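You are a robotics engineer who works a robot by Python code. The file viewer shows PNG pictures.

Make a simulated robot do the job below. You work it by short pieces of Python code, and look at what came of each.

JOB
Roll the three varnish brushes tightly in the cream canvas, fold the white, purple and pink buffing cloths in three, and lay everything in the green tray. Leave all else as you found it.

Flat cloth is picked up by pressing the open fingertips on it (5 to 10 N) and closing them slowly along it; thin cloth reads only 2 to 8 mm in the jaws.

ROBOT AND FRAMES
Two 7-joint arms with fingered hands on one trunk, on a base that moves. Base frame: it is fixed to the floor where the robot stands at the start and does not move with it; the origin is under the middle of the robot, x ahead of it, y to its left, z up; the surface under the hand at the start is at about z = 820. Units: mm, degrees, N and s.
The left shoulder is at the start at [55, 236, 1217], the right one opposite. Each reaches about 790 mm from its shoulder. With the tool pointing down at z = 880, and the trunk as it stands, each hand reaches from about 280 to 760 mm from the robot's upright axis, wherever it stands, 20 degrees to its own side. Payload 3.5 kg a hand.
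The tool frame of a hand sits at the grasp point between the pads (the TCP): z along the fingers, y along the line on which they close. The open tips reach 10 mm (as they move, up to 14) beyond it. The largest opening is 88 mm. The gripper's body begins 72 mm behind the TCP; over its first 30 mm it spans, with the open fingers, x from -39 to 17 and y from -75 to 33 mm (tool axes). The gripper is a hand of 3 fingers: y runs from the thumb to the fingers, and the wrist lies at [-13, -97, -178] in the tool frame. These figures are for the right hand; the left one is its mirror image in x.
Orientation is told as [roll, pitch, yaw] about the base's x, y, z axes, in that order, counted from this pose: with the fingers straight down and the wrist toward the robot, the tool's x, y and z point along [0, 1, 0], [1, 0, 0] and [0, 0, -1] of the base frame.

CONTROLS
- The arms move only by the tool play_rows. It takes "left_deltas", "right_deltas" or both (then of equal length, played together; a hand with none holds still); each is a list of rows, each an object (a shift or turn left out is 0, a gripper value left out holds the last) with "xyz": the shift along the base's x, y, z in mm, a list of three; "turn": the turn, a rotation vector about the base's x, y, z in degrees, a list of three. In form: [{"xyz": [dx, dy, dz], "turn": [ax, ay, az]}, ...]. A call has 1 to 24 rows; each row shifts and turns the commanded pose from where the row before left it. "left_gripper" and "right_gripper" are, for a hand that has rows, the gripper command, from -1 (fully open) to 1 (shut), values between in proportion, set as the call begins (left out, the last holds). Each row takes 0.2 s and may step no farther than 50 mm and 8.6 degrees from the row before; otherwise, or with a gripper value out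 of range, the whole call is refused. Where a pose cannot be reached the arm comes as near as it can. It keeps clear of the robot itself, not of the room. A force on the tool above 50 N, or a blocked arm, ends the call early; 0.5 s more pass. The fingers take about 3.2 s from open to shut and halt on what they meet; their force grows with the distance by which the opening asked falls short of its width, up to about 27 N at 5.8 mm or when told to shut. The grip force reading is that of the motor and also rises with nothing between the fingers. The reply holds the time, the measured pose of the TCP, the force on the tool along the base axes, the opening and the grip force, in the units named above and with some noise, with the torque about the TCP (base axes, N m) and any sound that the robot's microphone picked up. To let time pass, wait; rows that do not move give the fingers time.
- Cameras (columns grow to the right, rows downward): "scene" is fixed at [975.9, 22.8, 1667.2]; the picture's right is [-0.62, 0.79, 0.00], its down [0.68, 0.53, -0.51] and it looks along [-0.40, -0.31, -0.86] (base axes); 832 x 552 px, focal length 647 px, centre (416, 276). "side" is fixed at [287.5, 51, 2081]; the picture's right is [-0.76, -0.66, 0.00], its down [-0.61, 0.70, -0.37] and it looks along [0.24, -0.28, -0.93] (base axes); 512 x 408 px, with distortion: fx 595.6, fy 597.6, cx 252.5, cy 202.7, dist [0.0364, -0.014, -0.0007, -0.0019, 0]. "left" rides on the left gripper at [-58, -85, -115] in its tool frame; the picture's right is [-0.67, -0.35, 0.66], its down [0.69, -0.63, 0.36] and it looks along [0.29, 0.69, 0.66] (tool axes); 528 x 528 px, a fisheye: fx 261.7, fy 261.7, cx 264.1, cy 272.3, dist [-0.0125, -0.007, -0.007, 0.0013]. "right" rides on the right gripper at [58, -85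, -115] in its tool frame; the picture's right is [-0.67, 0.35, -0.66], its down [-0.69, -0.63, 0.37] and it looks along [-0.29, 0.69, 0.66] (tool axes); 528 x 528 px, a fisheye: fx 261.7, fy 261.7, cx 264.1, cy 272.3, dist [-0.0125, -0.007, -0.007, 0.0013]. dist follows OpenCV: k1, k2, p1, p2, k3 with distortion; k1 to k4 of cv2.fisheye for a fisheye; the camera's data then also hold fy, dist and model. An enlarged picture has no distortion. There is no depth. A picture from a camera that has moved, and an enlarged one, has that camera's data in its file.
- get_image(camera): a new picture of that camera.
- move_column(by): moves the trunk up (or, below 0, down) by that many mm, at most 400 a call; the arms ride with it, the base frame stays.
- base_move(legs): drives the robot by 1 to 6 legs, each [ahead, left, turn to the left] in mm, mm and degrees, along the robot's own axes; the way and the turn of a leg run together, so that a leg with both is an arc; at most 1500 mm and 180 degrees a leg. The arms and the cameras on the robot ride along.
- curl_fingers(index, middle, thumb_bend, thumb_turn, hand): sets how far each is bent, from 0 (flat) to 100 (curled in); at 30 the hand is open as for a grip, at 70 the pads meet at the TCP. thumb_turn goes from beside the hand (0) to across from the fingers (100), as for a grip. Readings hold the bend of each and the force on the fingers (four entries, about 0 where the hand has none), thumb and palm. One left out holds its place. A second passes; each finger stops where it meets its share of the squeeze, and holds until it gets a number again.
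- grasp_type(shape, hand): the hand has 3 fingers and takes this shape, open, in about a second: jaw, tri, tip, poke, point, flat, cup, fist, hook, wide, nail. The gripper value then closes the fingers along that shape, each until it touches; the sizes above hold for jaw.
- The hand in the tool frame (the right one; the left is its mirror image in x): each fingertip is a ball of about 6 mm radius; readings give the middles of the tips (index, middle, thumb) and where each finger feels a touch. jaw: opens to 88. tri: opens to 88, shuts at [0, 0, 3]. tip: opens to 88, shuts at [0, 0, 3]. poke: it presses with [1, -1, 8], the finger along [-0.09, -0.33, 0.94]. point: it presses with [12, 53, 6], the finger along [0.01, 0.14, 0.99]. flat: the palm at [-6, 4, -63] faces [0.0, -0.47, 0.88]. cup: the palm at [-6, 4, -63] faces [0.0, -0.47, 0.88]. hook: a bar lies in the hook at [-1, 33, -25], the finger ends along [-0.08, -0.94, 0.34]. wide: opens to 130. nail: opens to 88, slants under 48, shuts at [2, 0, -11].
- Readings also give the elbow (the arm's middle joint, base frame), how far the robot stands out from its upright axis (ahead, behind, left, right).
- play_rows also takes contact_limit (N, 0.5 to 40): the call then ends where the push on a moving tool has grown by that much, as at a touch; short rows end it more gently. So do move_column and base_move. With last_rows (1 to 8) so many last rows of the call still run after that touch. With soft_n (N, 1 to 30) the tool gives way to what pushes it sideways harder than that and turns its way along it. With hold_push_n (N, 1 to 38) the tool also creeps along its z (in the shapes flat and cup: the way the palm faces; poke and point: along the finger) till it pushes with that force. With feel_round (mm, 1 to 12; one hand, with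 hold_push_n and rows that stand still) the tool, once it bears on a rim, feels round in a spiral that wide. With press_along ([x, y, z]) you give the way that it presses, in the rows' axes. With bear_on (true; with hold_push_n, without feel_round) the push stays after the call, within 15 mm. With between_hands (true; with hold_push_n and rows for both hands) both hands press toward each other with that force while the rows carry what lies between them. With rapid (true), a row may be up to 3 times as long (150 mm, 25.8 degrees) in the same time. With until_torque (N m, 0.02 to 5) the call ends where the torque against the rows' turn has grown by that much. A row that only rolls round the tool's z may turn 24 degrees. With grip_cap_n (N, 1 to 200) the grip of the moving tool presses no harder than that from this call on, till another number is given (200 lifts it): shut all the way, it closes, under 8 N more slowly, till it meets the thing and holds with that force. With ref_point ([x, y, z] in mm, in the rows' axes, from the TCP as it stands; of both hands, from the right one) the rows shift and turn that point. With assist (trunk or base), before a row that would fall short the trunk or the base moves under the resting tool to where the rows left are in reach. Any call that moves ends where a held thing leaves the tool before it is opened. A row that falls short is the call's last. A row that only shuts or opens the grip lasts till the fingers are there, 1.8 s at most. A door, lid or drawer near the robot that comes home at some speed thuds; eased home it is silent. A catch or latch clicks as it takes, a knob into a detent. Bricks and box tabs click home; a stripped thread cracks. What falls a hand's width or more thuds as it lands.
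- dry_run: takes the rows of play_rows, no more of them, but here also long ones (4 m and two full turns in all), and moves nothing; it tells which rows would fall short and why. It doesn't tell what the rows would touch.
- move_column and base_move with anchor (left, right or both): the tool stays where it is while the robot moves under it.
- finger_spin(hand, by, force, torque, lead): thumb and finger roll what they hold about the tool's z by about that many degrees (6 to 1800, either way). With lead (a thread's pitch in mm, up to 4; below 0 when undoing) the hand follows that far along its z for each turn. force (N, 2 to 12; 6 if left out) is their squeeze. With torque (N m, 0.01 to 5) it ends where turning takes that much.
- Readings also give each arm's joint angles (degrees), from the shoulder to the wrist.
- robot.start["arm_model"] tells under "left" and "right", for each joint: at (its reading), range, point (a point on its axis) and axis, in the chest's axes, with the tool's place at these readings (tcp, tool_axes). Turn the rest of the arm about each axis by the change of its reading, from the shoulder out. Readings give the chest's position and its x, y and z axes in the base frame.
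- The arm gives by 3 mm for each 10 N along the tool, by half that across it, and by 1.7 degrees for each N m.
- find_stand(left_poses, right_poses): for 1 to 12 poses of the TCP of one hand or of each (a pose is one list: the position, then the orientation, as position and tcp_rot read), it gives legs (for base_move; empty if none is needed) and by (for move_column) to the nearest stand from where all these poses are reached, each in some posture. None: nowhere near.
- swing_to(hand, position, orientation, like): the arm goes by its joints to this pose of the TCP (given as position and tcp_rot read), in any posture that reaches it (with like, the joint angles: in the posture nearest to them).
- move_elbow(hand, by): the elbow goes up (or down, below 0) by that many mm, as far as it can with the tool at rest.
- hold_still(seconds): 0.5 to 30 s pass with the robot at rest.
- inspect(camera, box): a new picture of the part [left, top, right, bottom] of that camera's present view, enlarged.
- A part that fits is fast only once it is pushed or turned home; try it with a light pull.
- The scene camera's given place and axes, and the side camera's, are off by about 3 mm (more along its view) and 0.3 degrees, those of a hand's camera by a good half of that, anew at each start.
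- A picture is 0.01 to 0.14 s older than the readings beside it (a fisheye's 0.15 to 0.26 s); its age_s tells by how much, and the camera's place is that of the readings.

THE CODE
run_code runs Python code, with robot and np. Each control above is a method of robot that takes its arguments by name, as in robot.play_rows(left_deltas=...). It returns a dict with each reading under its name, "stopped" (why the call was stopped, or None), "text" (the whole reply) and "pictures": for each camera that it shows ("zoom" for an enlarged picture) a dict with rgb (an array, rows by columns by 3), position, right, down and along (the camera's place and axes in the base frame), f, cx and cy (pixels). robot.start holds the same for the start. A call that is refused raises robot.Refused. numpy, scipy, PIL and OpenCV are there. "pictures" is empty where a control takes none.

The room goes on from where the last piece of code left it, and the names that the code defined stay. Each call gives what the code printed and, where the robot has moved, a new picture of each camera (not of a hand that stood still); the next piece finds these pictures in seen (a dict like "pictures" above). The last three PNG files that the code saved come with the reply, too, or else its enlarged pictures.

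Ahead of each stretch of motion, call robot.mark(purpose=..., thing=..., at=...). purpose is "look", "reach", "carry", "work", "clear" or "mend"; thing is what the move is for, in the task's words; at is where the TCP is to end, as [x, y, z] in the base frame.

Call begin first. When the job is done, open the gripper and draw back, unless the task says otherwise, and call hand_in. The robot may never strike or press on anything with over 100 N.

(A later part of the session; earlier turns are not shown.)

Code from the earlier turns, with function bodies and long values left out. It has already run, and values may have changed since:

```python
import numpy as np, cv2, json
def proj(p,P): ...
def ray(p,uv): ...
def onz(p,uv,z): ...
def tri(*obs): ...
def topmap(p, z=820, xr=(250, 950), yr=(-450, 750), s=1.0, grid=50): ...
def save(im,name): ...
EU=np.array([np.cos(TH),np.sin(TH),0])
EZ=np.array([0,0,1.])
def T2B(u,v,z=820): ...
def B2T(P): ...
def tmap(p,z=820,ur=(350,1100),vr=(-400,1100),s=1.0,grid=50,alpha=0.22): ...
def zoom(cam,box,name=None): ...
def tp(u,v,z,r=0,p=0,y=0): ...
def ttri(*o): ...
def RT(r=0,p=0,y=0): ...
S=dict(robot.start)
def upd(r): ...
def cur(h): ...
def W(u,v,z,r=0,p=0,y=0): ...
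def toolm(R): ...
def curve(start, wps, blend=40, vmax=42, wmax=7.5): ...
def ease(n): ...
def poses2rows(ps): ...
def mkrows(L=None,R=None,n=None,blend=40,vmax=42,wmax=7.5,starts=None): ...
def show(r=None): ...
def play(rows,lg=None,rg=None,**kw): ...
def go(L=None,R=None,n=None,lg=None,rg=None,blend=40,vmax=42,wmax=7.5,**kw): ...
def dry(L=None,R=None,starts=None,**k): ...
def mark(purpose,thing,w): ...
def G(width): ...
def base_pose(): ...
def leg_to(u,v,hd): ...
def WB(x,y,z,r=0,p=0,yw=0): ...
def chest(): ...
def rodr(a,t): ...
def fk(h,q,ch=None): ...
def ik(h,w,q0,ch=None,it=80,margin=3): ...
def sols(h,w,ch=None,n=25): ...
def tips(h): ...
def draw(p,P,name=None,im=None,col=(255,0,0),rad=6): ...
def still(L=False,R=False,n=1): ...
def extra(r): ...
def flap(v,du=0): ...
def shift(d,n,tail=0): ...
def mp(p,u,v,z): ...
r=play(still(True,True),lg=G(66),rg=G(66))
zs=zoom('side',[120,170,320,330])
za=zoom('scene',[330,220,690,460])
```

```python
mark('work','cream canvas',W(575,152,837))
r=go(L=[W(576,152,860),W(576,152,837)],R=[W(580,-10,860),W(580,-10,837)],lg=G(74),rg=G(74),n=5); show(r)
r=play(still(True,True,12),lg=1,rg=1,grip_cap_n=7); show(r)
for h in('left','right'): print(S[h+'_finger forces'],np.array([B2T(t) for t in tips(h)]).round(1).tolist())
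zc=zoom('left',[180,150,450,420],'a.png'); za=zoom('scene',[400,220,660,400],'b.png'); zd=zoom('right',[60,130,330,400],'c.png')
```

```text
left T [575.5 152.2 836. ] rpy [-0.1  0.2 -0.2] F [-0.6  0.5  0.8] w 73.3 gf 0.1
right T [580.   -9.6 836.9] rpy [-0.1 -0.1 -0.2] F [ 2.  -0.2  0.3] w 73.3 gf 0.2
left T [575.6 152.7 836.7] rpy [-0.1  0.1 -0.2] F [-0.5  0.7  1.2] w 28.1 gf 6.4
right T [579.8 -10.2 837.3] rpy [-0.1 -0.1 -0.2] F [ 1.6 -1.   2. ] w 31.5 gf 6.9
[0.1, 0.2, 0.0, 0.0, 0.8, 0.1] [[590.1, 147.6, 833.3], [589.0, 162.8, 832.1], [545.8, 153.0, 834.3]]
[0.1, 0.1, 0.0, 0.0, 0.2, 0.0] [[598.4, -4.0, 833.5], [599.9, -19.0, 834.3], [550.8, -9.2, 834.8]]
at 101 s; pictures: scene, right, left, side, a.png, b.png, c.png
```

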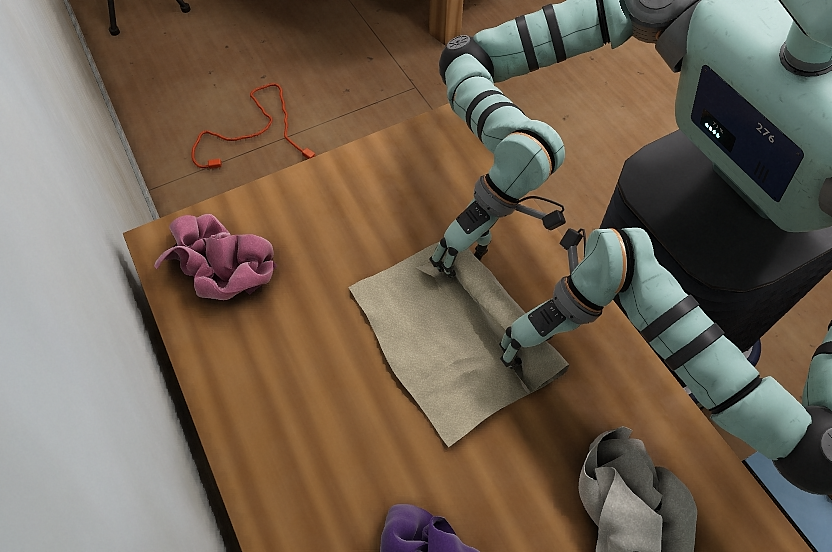

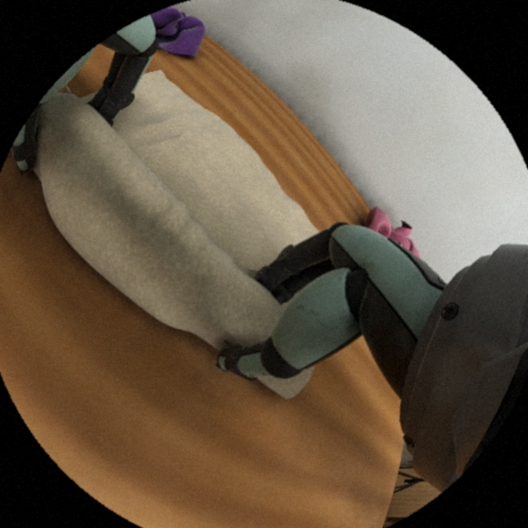

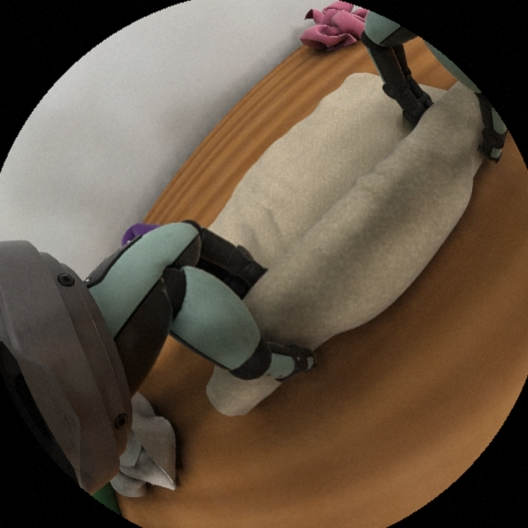

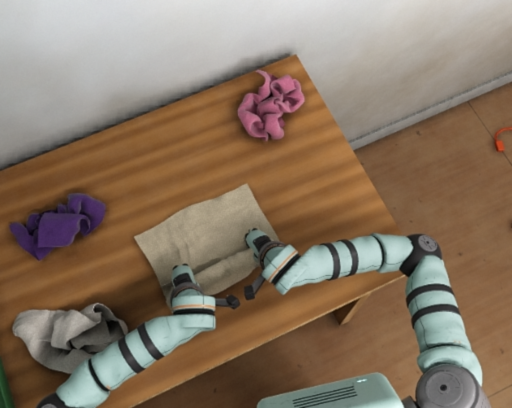

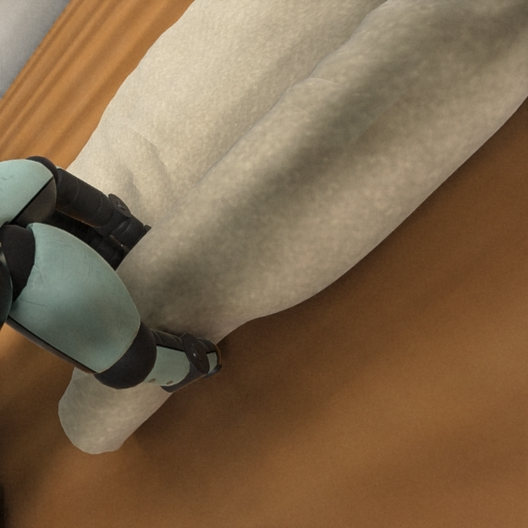

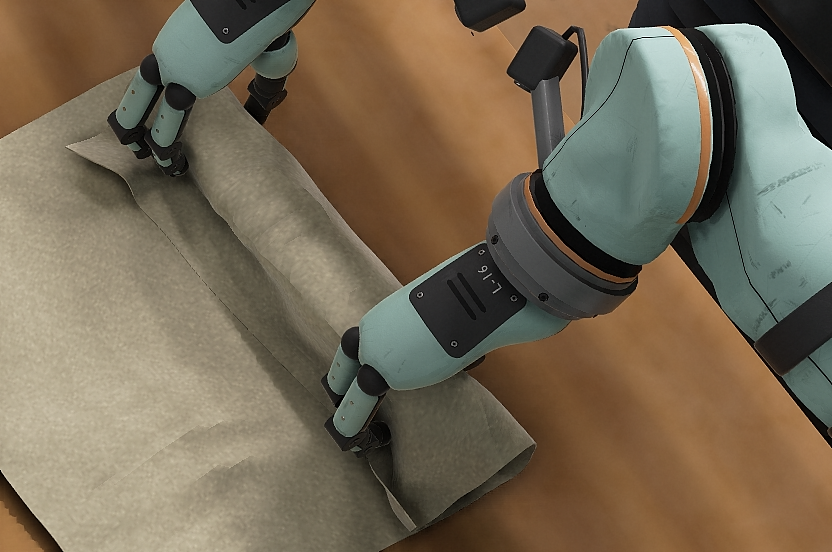

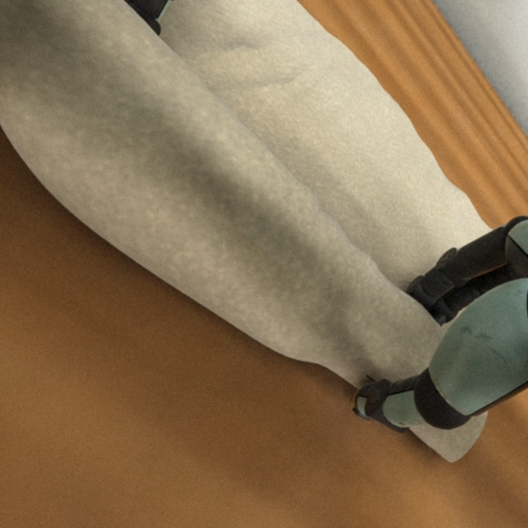

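```python
zt=zoom('right',[170,230,330,390],'a.png')
p,R=cur('right'); M=toolm(R)
def intool(uv,x):
    o,w=ray(zt,uv); o=M.T@(o-p); w=M.T@w; return (o+w*(x-o[0])/w[0]).round(1)
print('open23 tip',intool((283,200),5),'DIP',intool((312,143),12),'PIP',intool((377,76),14))
print('shut DIP',intool((283,195),12),'PIP',intool((357,135),14))
print(S['left_joint angles'],S['right_joint angles'])
for pp in (60,70,80,90):
    print(pp); dry(L=[W(590,152,850,p=pp)],R=[W(597,-10,850,p=pp)])
```

```text
open23 tip [ 5.  21.2  5.6] DIP [12.  24.9 -9.4] PIP [ 14.   34.1 -26.4]
shut DIP [12.   9.3 -9.2] PIP [ 14.   13.5 -29.9]
[81.1, 48.7, -59.4, 118.0, 80.9, -112.8, 117.3] [72.1, 42.0, -47.7, 116.7, 79.8, -123.6, 114.2]
60
every row is in reach
left fingertips at the last pose, as now bent (base frame): [[603.0, -101.0, 835.0], [609.0, -87.0, 836.0], [586.0, -88.0, 875.0]]
right fingertips at the last pose, as now bent (base frame): [[552.0, -243.0, 831.0], [547.0, -257.0, 831.0], [528.0, -239.0, 873.0]]
70
every row is in reach
left fingertips at the last pose, as now bent (base frame): [[601.0, -100.0, 834.0], [606.0, -86.0, 835.0], [590.0, -90.0, 877.0]]
right fingertips at the last pose, as now bent (base frame): [[549.0, -241.0, 830.0], [544.0, -256.0, 830.0], [532.0, -241.0, 876.0]]
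80
left hand would fall short: row 1 (row 1: joint 4, 5, 6 at its end (1 is at the shoulder); short by 4.0 mm and 9.0 degrees; the last pose is in reach with the trunk moved by -50.0 mm; with assist the robot looks for a place from which the rows are in reach)
right hand would fall short: row 1 (row 1: the arm is stretched; short by 3.0 mm and 11.0 degrees; the last pose is in reach with the trunk moved by -100.0 mm; with assist the robot looks for a place from which the rows are in reach)
left fingertips at the last pose, as now bent (base frame): [[598.0, -99.0, 834.0], [604.0, -85.0, 835.0], [595.0, -92.0, 879.0]]
right fingertips at the last pose, as now bent (base frame): [[546.0, -240.0, 830.0], [541.0, -254.0, 829.0], [537.0, -243.0, 877.0]]
90
left hand would fall short: row 1 (row 1: joint 5, 6 at its end (1 is at the shoulder); short by 4.0 mm and 20.0 degrees; no clear posture reaches the last pose from here; it does with the base 100.0 mm ahead and 0.0 to the left; with assist the robot looks for a place from which the rows are in reach)
right hand would fall short: row 1 (row 1: joint 5 at its end (1 is at the shoulder); short by 5.0 mm and 20.0 degrees; no clear posture reaches the last pose from here; it does with the base 100.0 mm ahead and 0.0 to the left; with assist the robot looks for a place from which the rows are in reach)
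left fingertips at the last pose, as now bent (base frame): [[596.0, -98.0, 835.0], [602.0, -84.0, 836.0], [600.0, -94.0, 880.0]]
right fingertips at the last pose, as now bent (base frame): [[543.0, -239.0, 830.0], [538.0, -253.0, 829.0], [541.0, -245.0, 878.0]]
at 101 s; pictures: scene, side, a.png
```

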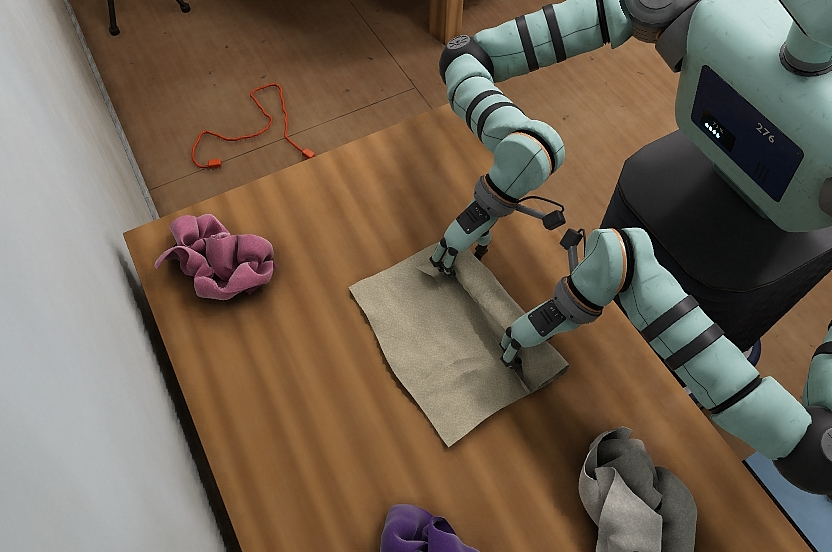

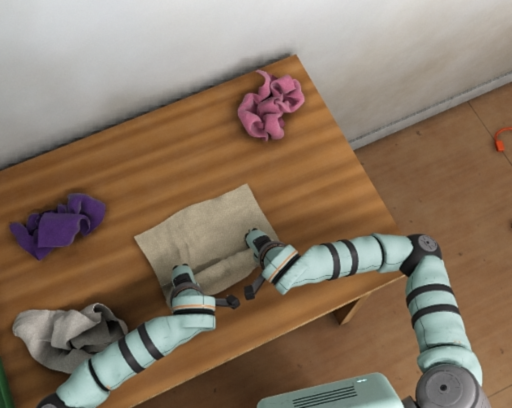

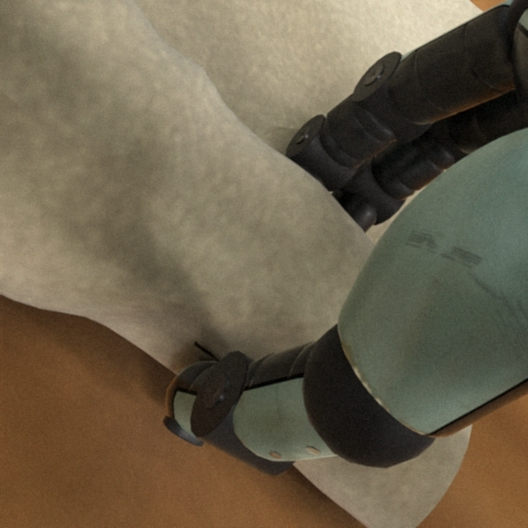

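```python
r=play(still(True,True,2),lg=1,rg=1,grip_cap_n=12); show(r)
r=go(L=[W(572,152.5,843,p=6),W(552,152.5,843,p=10),W(550,152.5,838,p=6)],R=[W(576,-10,843,p=6),W(553,-10,843,p=10),W(551,-10,838,p=6)],n=8,blend=3); show(r)
for h in('left','right'): print(np.array([B2T(t) for t in tips(h)]).round(1).tolist())
zc=zoom('left',[180,150,450,420],'a.png'); za=zoom('scene',[410,210,670,390],'b.png')
zs=zoom('side',[120,180,320,340]); save(tmap(zs,z=830,ur=(490,770),vr=(-90,240),s=2.4,grid=10,alpha=0.1),'c.png')
```

```text
left T [575.6 152.5 837.1] rpy [-0.1  0.2 -0.2] F [-0.6 -0.4  2.1] w 27.5 gf 11.9
right T [579.7 -10.  837.4] rpy [-0.1 -0.2 -0.2] F [ 1.2 -0.3  2.2] w 31.9 gf 11.6
left T [549.8 152.6 838. ] rpy [-0.1  6.1  0. ] F [1.7 1.3 1.8] w 27.1 gf 12.3
right T [550.9  -9.9 838.2] rpy [ 0.1  6.  -0. ] F [ 0.9 -1.   1.1] w 29.8 gf 12.3
[[564.3, 149.0, 832.9], [563.2, 161.7, 832.5], [519.7, 152.3, 837.7]]
[[567.7, -5.5, 831.8], [568.7, -18.5, 833.1], [523.2, -10.5, 839.2]]
at 105 s; pictures: scene, right, left, side, a.png, b.png, c.png
```

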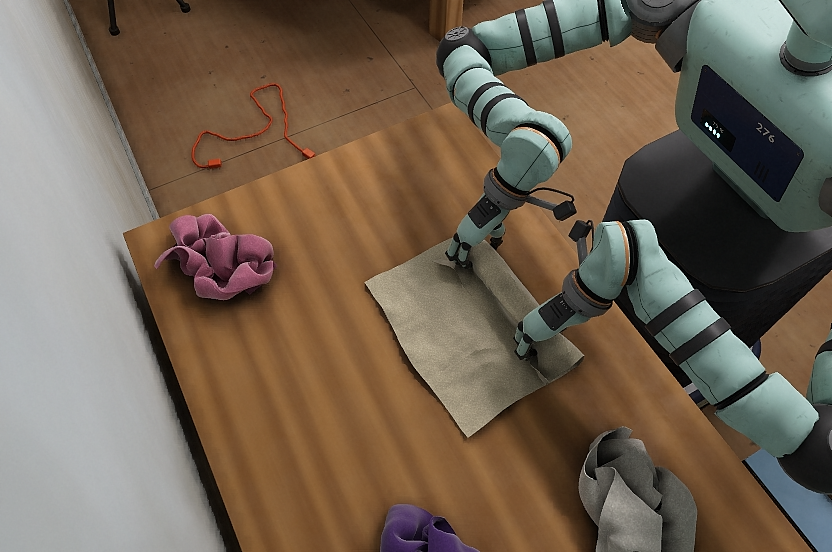

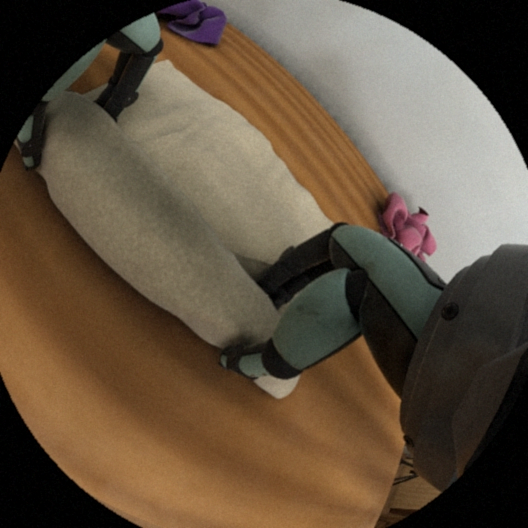

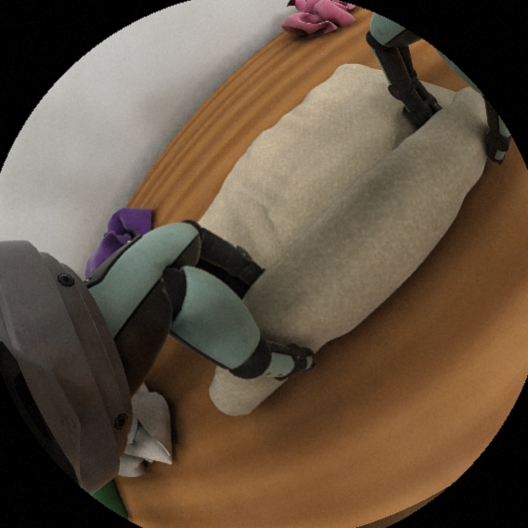

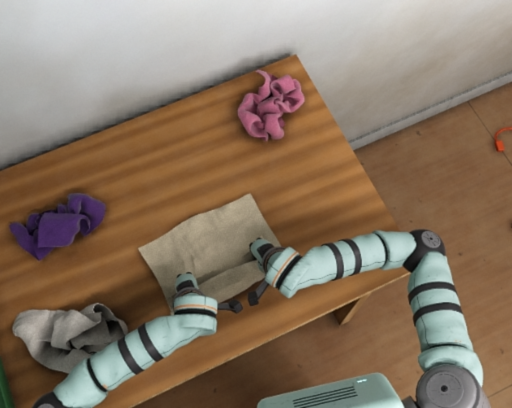

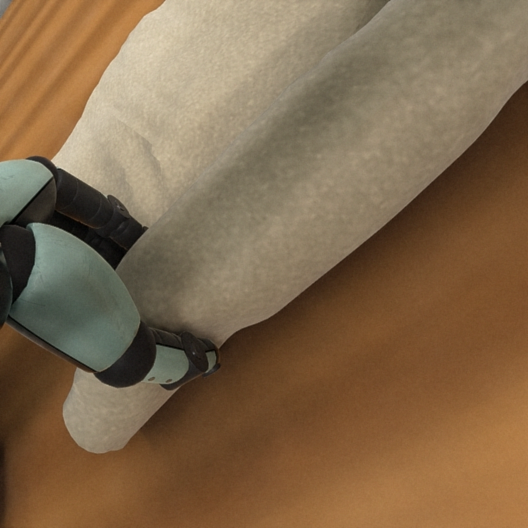

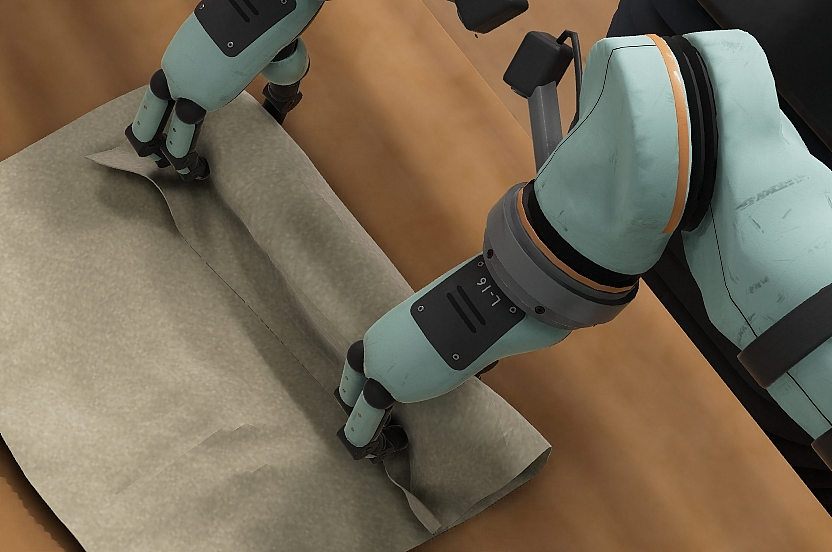

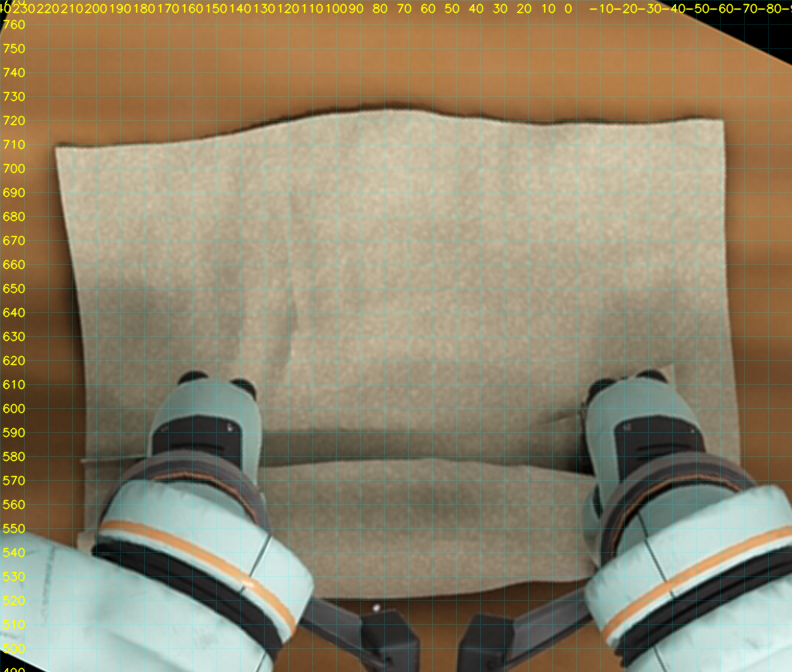

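```python
mark('clear','cream canvas',W(550,152,880))
r=play(still(True,True),lg=G(44),rg=G(44),grip_cap_n=200)
mark('reach','cream canvas',W(676,168,830))
r=go(L=[W(551,152.5,882,p=4),W(676,168,882,p=2),W(676,168,850,p=2)],R=[W(552,-10,882,p=4),W(688,-22,882,p=2),W(688,-22,850,p=2)],blend=20,n=9); show(r)
def over(v,u0): return [W(u0,v,833,p=2),W(640,v,880,p=-4),W(590,v,915,p=-10),W(530,v,902,p=-16),W(500,v,865,p=-20),W(494,v,838,p=-20)]
dry(L=over(168,659),R=over(-22,671))
za=zoom('scene',[350,210,680,450]); save(tmap(za,z=825,ur=(490,770),vr=(-90,240),s=2.8,grid=10,alpha=0.1),'c.png')
```

```text
left T [676.9 167.9 849.9] rpy [0.2 1.8 0.1] F [-0.6  1.2  2. ] w 43.3 gf 0.0
right T [687.9 -22.4 849.5] rpy [-0.3  2.   0. ] F [1.1 0.3 1.2] w 43.9 gf 0.1
every row is in reach
left fingertips at the last pose, as now bent (base frame): [[543.0, -57.0, 844.0], [548.0, -44.0, 844.0], [495.0, -31.0, 825.0]]
right fingertips at the last pose, as now bent (base frame): [[472.0, -223.0, 845.0], [467.0, -235.0, 845.0], [421.0, -206.0, 826.0]]
at 109 s; pictures: scene, right, left, side, c.png
```

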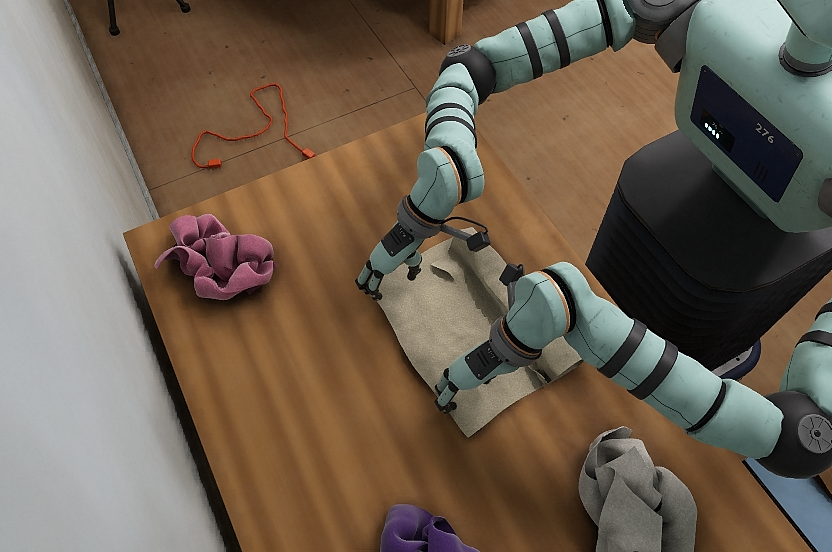

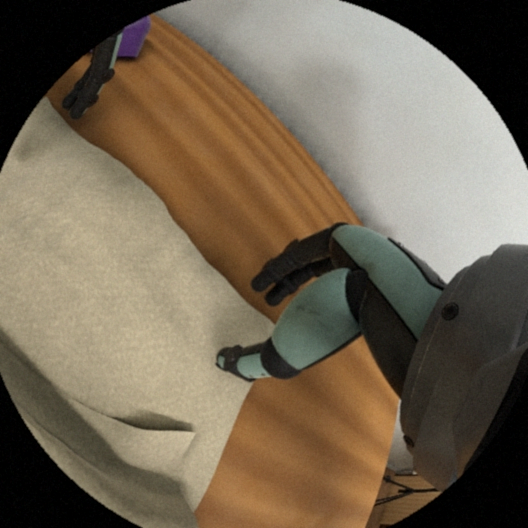

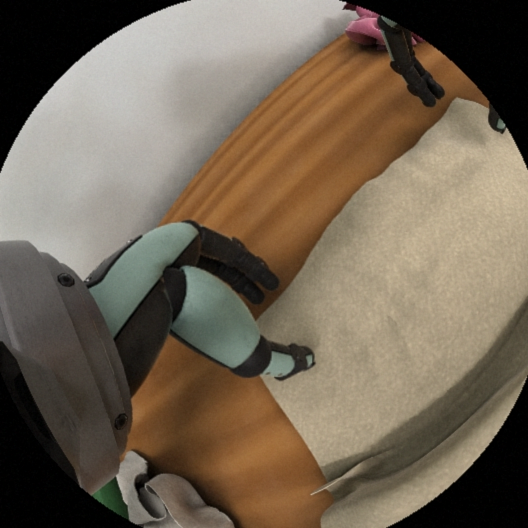

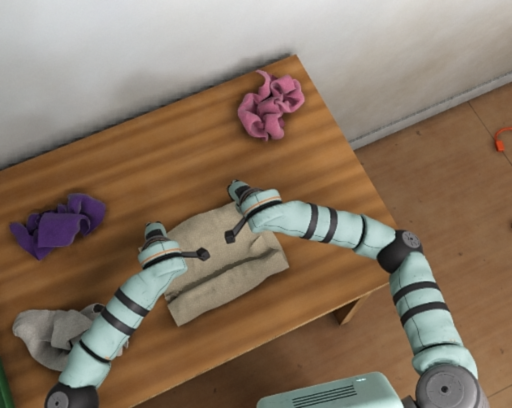

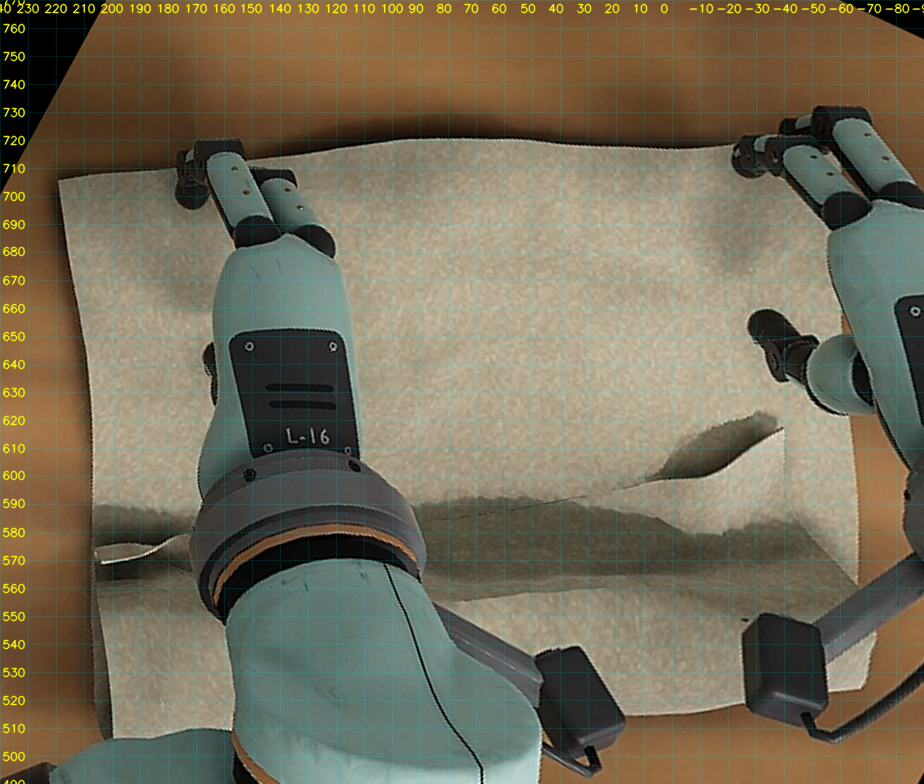

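```python
def press(L=False,R=False,f=7,n=6):
    r=play(still(L,R,n),hold_push_n=f); return r
r=go(L=[W(679,168,830.5,p=1.5)],R=[W(689,-22,829.7,p=1.5)],lg=G(36),rg=G(36),n=4)
r=press(True,True); show(r)
mark('work','cream canvas',W(667,168,830))
r=play({'left_deltas':shift(-12*EU,6,3),'right_deltas':shift(-12*EU,6,3)},lg=1,rg=1,hold_push_n=7); show(r); print(S['left_fingertips'],S['right_fingertips'])
zc=zoom('left',[190,220,370,400],'a.png'); zd=zoom('right',[160,220,340,400],'c.png'); za=zoom('scene',[350,240,620,440],'b.png')
```

```text
left T [678.5 168.1 831. ] rpy [-0.1  1.   0.1] F [-0.3  0.1  7.7] w 35.7 gf 0.0
right T [689.5 -21.9 829.5] rpy [-0.1  1.  -0.1] F [ 0.  -1.3  7.2] w 35.7 gf 0.0
left T [666.1 168.5 831.1] rpy [-0.   1.3  0.1] F [ 2.5 -1.8  6.4] w 0.0 gf 27.2
right T [676.6 -21.8 830. ] rpy [-0.1  1.3  0. ] F [0.2 2.6 8.7] w 0.0 gf 19.3
[[-6.0, 2.1, 2.9], [10.2, 0.4, 4.2], [-0.7, -8.0, 2.3]] [[5.7, 2.2, 3.2], [-9.9, 2.2, 4.2], [-0.7, -5.3, 4.4]]
at 115 s; pictures: scene, right, left, side, a.png, c.png, b.png
```

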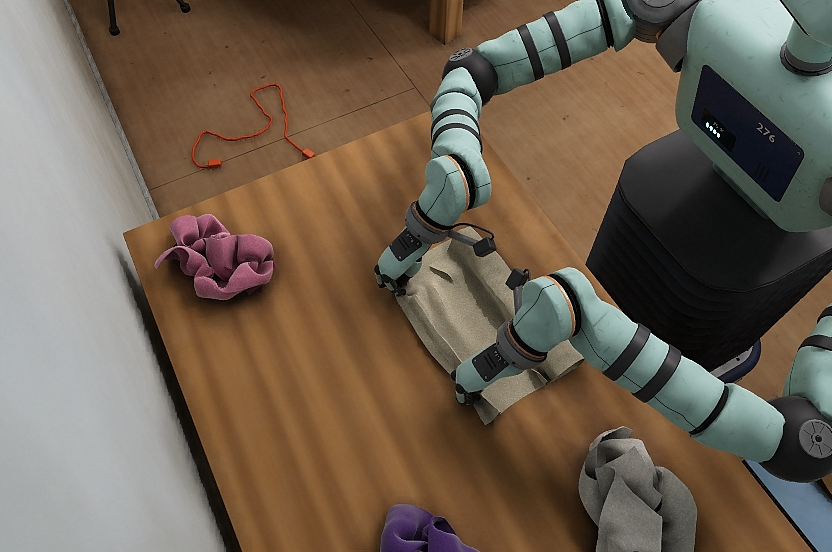

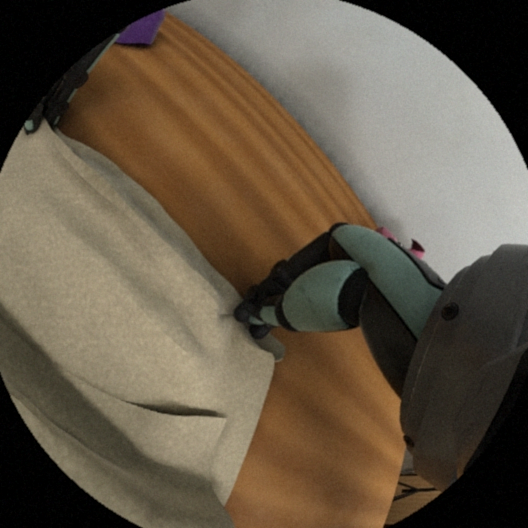

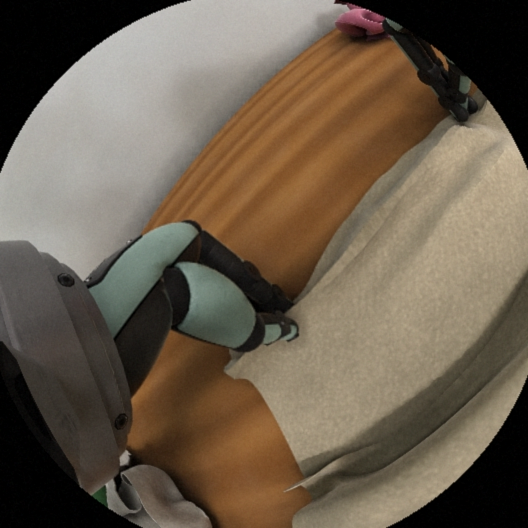

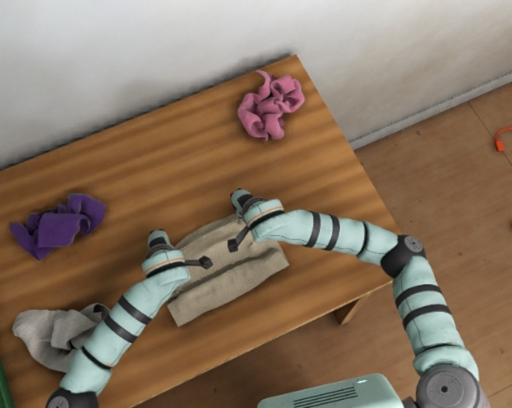

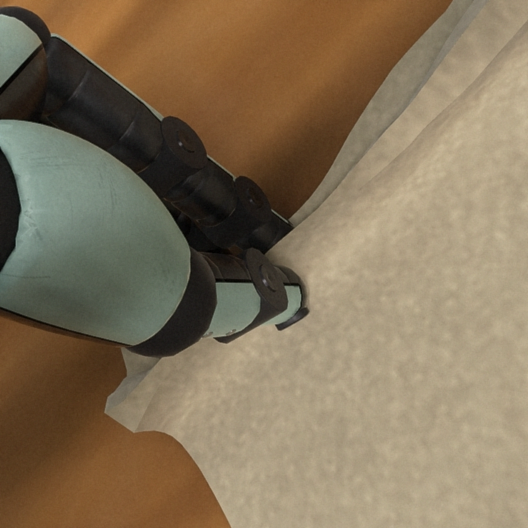

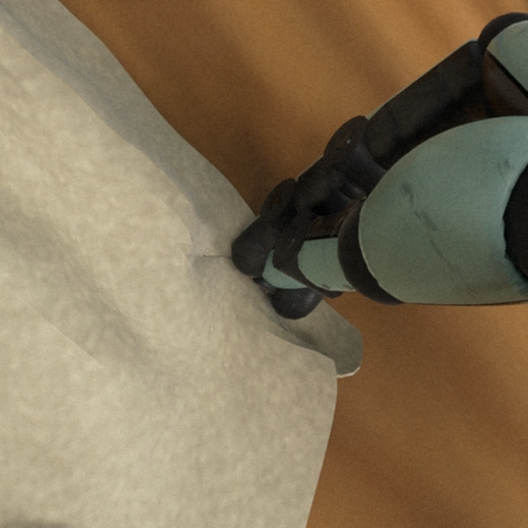

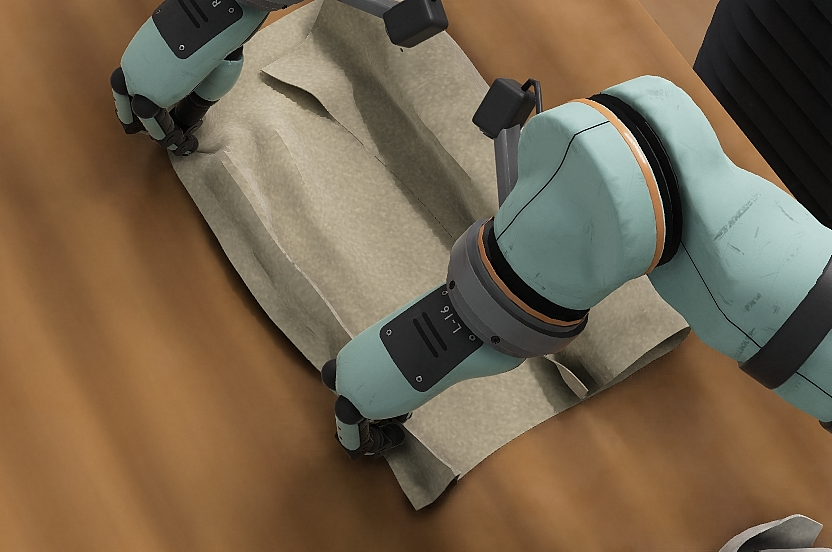

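```python
mark('work','cream canvas',W(496,168,838))
r=go(L=[W(665,168,845,p=0),W(652,168,866,p=-3)],R=[W(675,-22,845,p=0),W(660,-22,866,p=-3)],n=4,blend=8); show(r); print(S['left_fingertips'],S['right_fingertips'])
zd=zoom('right',[160,220,340,400],'c.png'); za=zoom('scene',[350,240,620,440],'b.png')
```

```text
left T [653.2 168.  863.4] rpy [-0.  -3.1 -0.2] F [1.1 0.6 0.3] w 0.0 gf 26.8
right T [661.6 -21.8 862.3] rpy [ 0.4 -2.8  0. ] F [ 1.9  1.1 -0.4] w 0.0 gf 10.5
[[-6.0, 2.1, 2.9], [10.2, 0.4, 4.2], [-0.7, -8.0, 2.3]] [[5.7, 2.2, 3.2], [-9.0, -6.6, -0.8], [-1.2, 6.1, 0.3]]
at 117 s; pictures: scene, right, left, side, c.png, b.png
```

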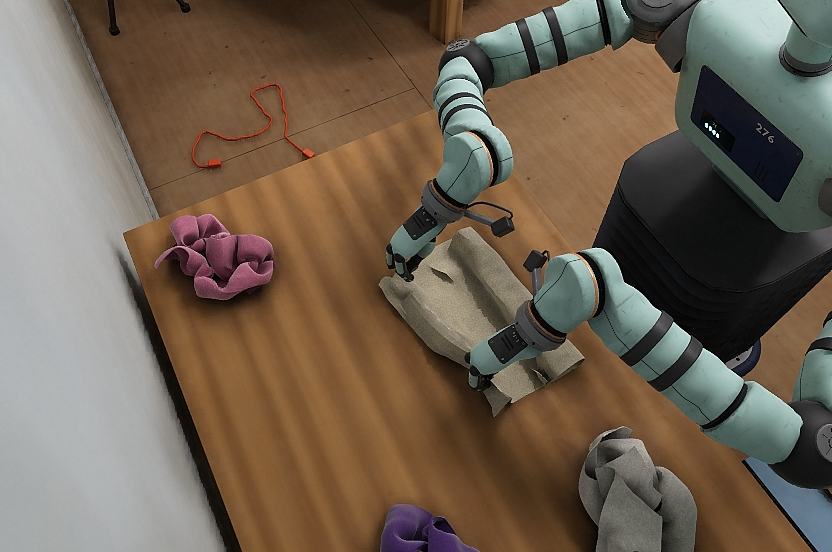

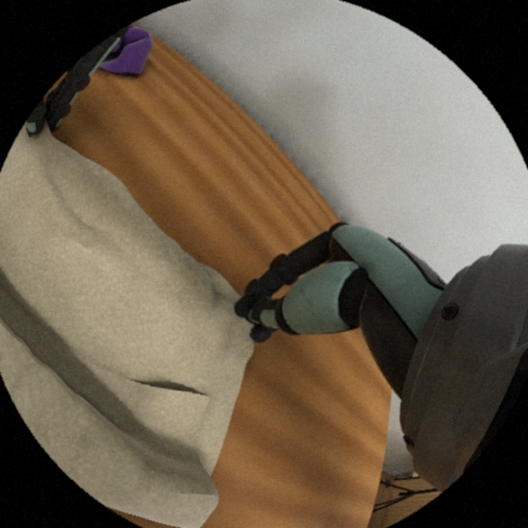

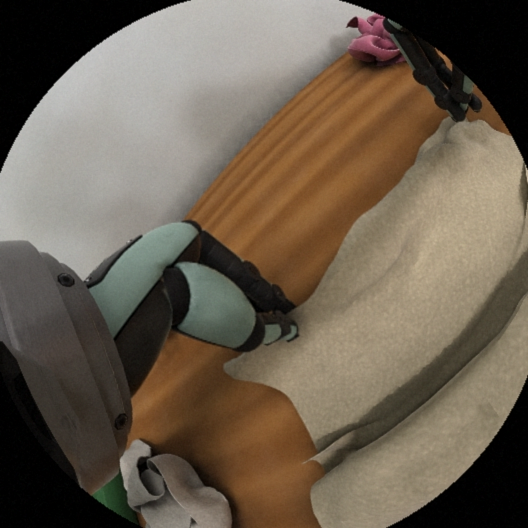

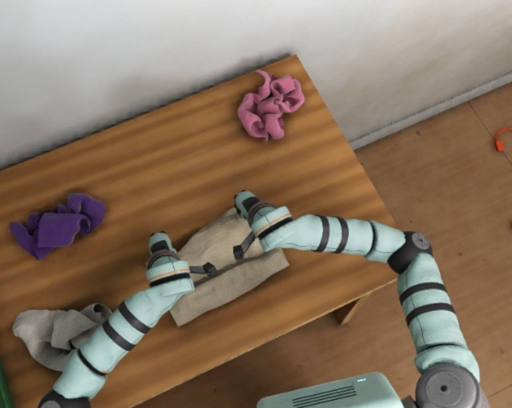

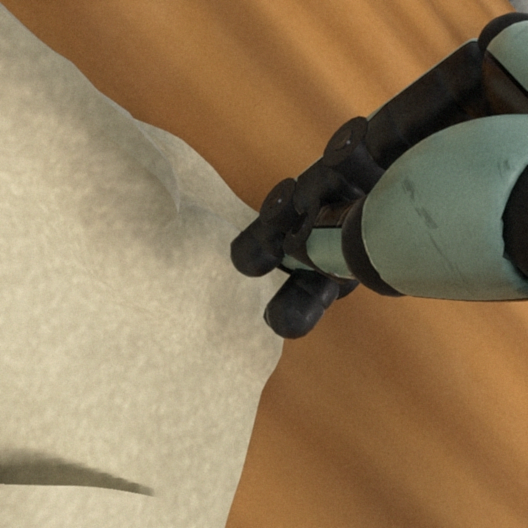

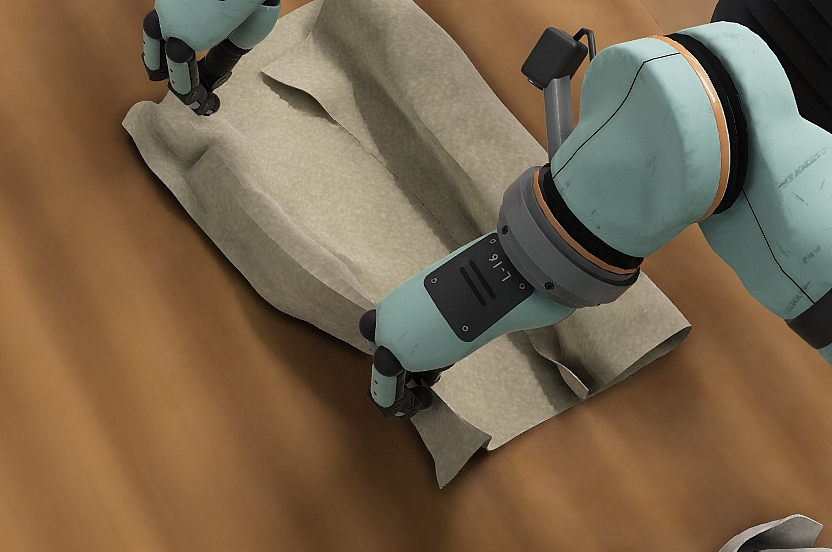

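```python
mark('mend','cream canvas',W(672,-22,830))
r=go(R=[W(670,-22,858,p=0)],rg=G(36),n=7); show(r); print(S['right_fingertips'])
za=zoom('scene',[360,230,480,330]); zd=zoom('right',[130,200,330,400],'b.png')
save(np.hstack([tmap(p,z=828,ur=(610,730),vr=(-80,50),s=4,grid=10,alpha=0.12) for p in (za,zd)]),'a.png')
```

```text
left T [653.1 167.8 862.9] rpy [-0.  -2.9 -0.2] F [1.2 0.6 0.2] w 0.0 gf 27.4
right T [668.6 -22.3 857.5] rpy [-0.1 -0.1 -0. ] F [ 1.7 -1.2 -0.5] w 35.5 gf 0.0
[[5.5, 24.7, 4.9], [-9.2, 24.1, 2.3], [-0.2, -24.9, 3.7]]
at 119 s; pictures: scene, right, side, b.png, a.png
```

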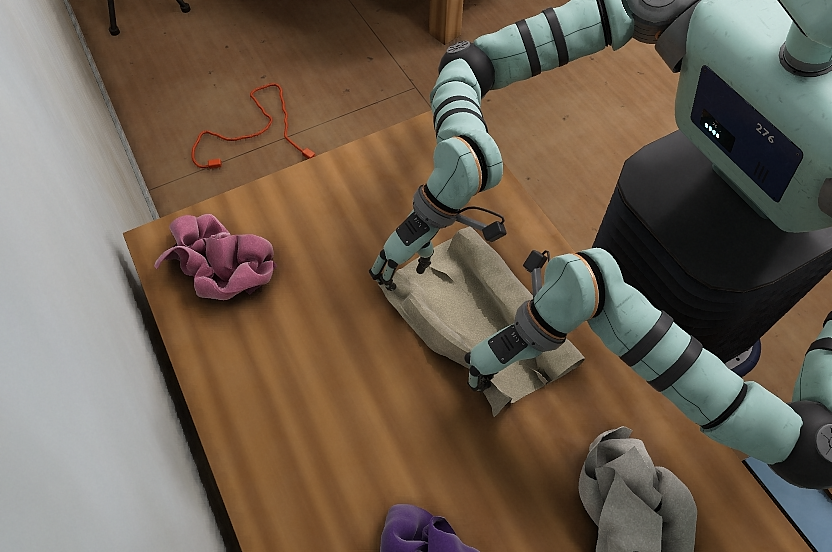

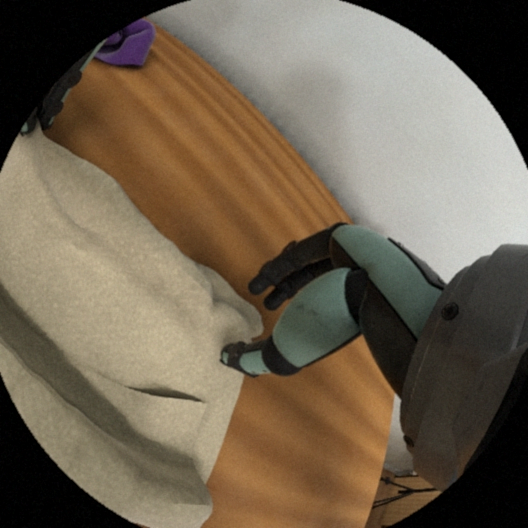

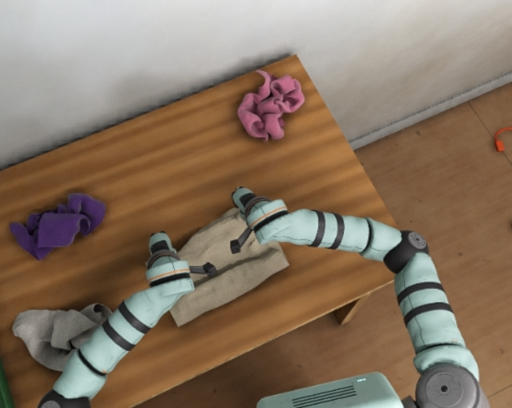

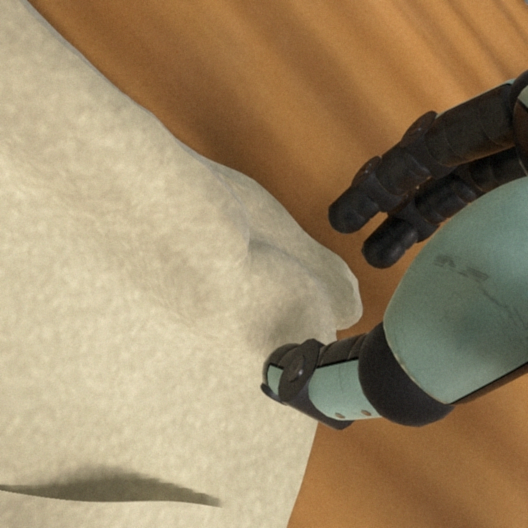

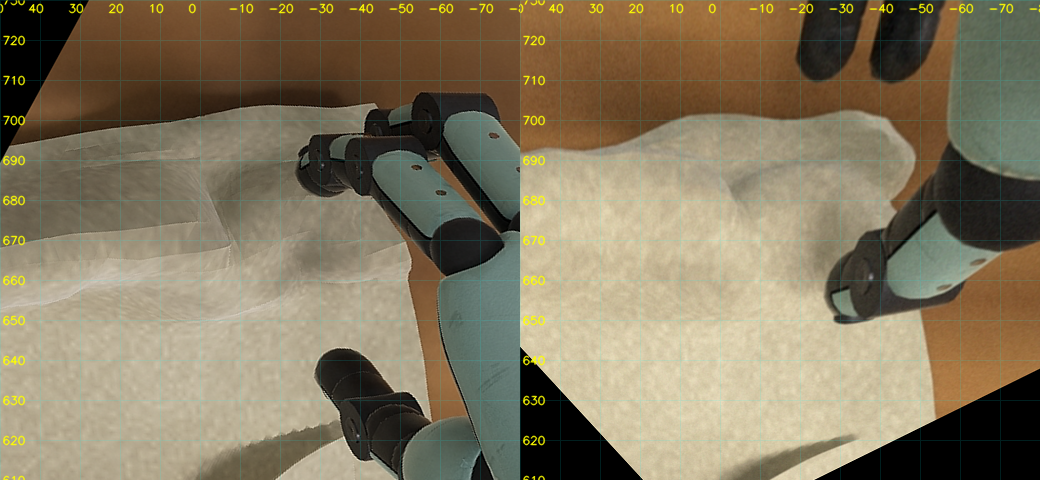

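```python
r=go(R=[W(677,-20,845),W(677,-20,829.7)],n=4)
r=press(R=True,f=6); show(r)
r=play({'right_deltas':shift(-4*EU,4,5)},rg=1,hold_push_n=6,grip_cap_n=12); show(r); print(S['right_fingertips'])
zd=zoom('right',[160,220,340,400],'c.png')
mark('work','cream canvas',W(496,-22,838))
r=go(R=[W(672,-21,845,p=0),W(660,-22,866,p=-3)],n=4,blend=8); show(r); print(S['right_fingertips'])
za=zoom('scene',[350,240,620,440],'b.png')
```

```text
left T [652.5 167.8 863.3] rpy [-0.  -2.9 -0.2] F [1.2 0.8 0.3] w 0.0 gf 27.1
right T [677.2 -19.4 829.2] rpy [-0.1 -0.2  0.1] F [2.6 1.7 4.2] w 37.0 gf 0.1
left T [652.6 167.8 863.4] rpy [-0.  -2.9 -0.2] F [0.7 1.1 0.5] w 0.0 gf 27.3
right T [673.9 -19.7 829.9] rpy [-0.1 -0.1 -0. ] F [2.6 0.4 6.3] w 0.0 gf 12.1
[[6.0, -0.4, 3.6], [-9.1, 2.4, 2.7], [-0.1, -10.9, 3.3]]
left T [652.9 167.6 863.3] rpy [-0.  -2.9 -0.2] F [0.8 1.2 0.8] w 0.0 gf 27.0
right T [660.  -22.2 863.5] rpy [-0.1 -2.7  0.1] F [ 2.4  1.2 -0.3] w 0.0 gf 12.5
[[6.0, -0.4, 3.6], [-9.1, 2.4, 2.7], [-0.1, -10.9, 3.3]]
at 127 s; pictures: scene, right, side, c.png, b.png
```

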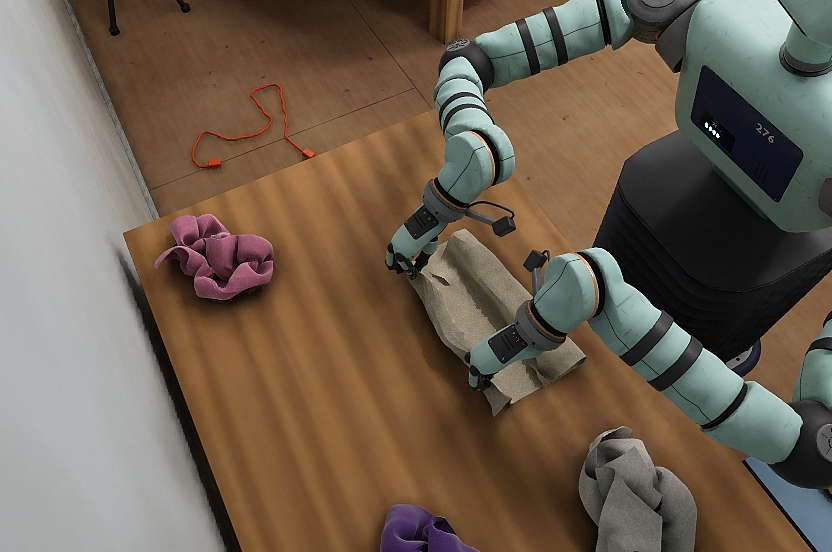

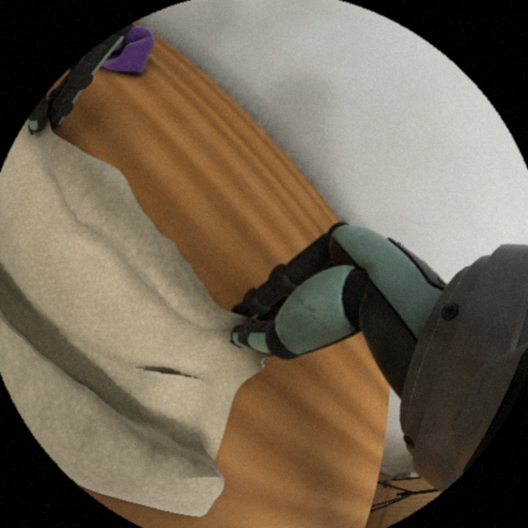

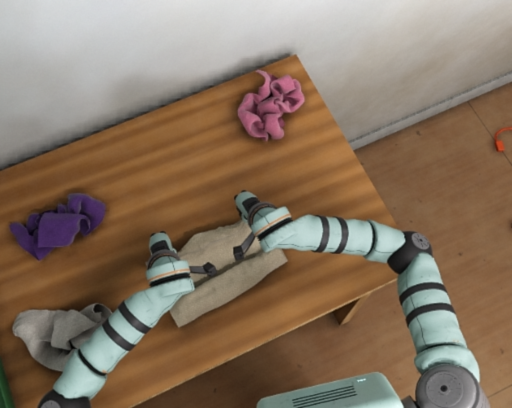

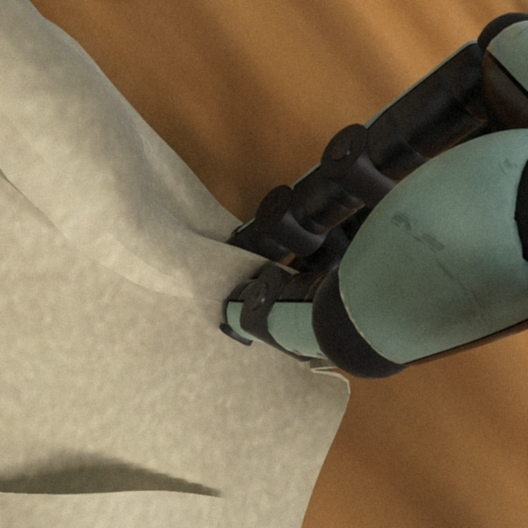

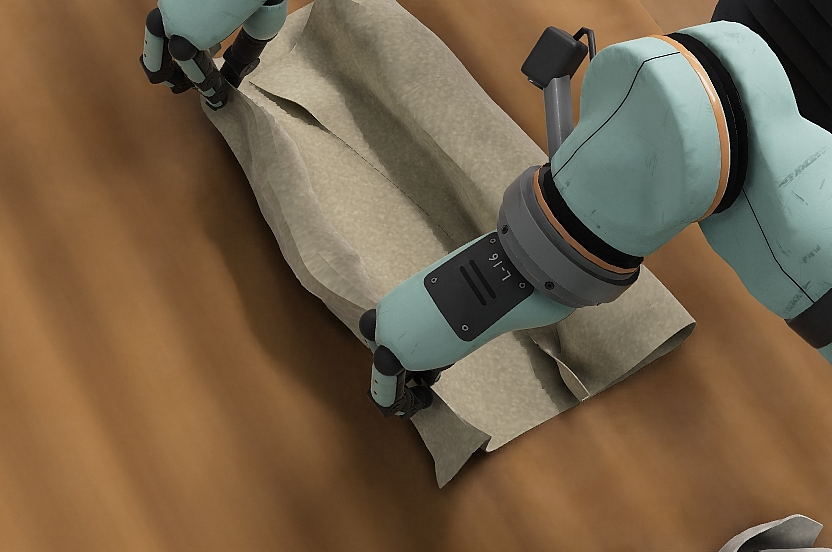

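```python
r=go(L=[W(632,169,888,p=-5),W(588,169,915,p=-10),W(532,169,902,p=-16),W(503,169,868,p=-20),W(499,169,846,p=-20)],R=[W(640,-23,888,p=-5),W(598,-23,912,p=-10),W(545,-23,900,p=-16),W(517,-23,868,p=-20),W(513,-23,846,p=-20)],n=16,blend=18); show(r)
za=zoom('scene',[420,190,660,400],'b.png'); zc=zoom('left',[190,160,450,420],'a.png')
zs=zoom('side',[140,220,320,364]); save(tmap(zs,z=845,ur=(460,620),vr=(-90,240),s=3,grid=10,alpha=0.12),'c.png')
```

```text
left T [498.6 169.1 846. ] rpy [ -0.1 -19.6   0.2] F [0.1 0.6 0.2] w 0.0 gf 26.7
right T [512.4 -22.6 845.6] rpy [  0.2 -20.1   0.1] F [ 3.7  0.8 -0.8] w 0.0 gf 11.6
at 131 s; pictures: scene, right, left, side, b.png, a.png, c.png
```

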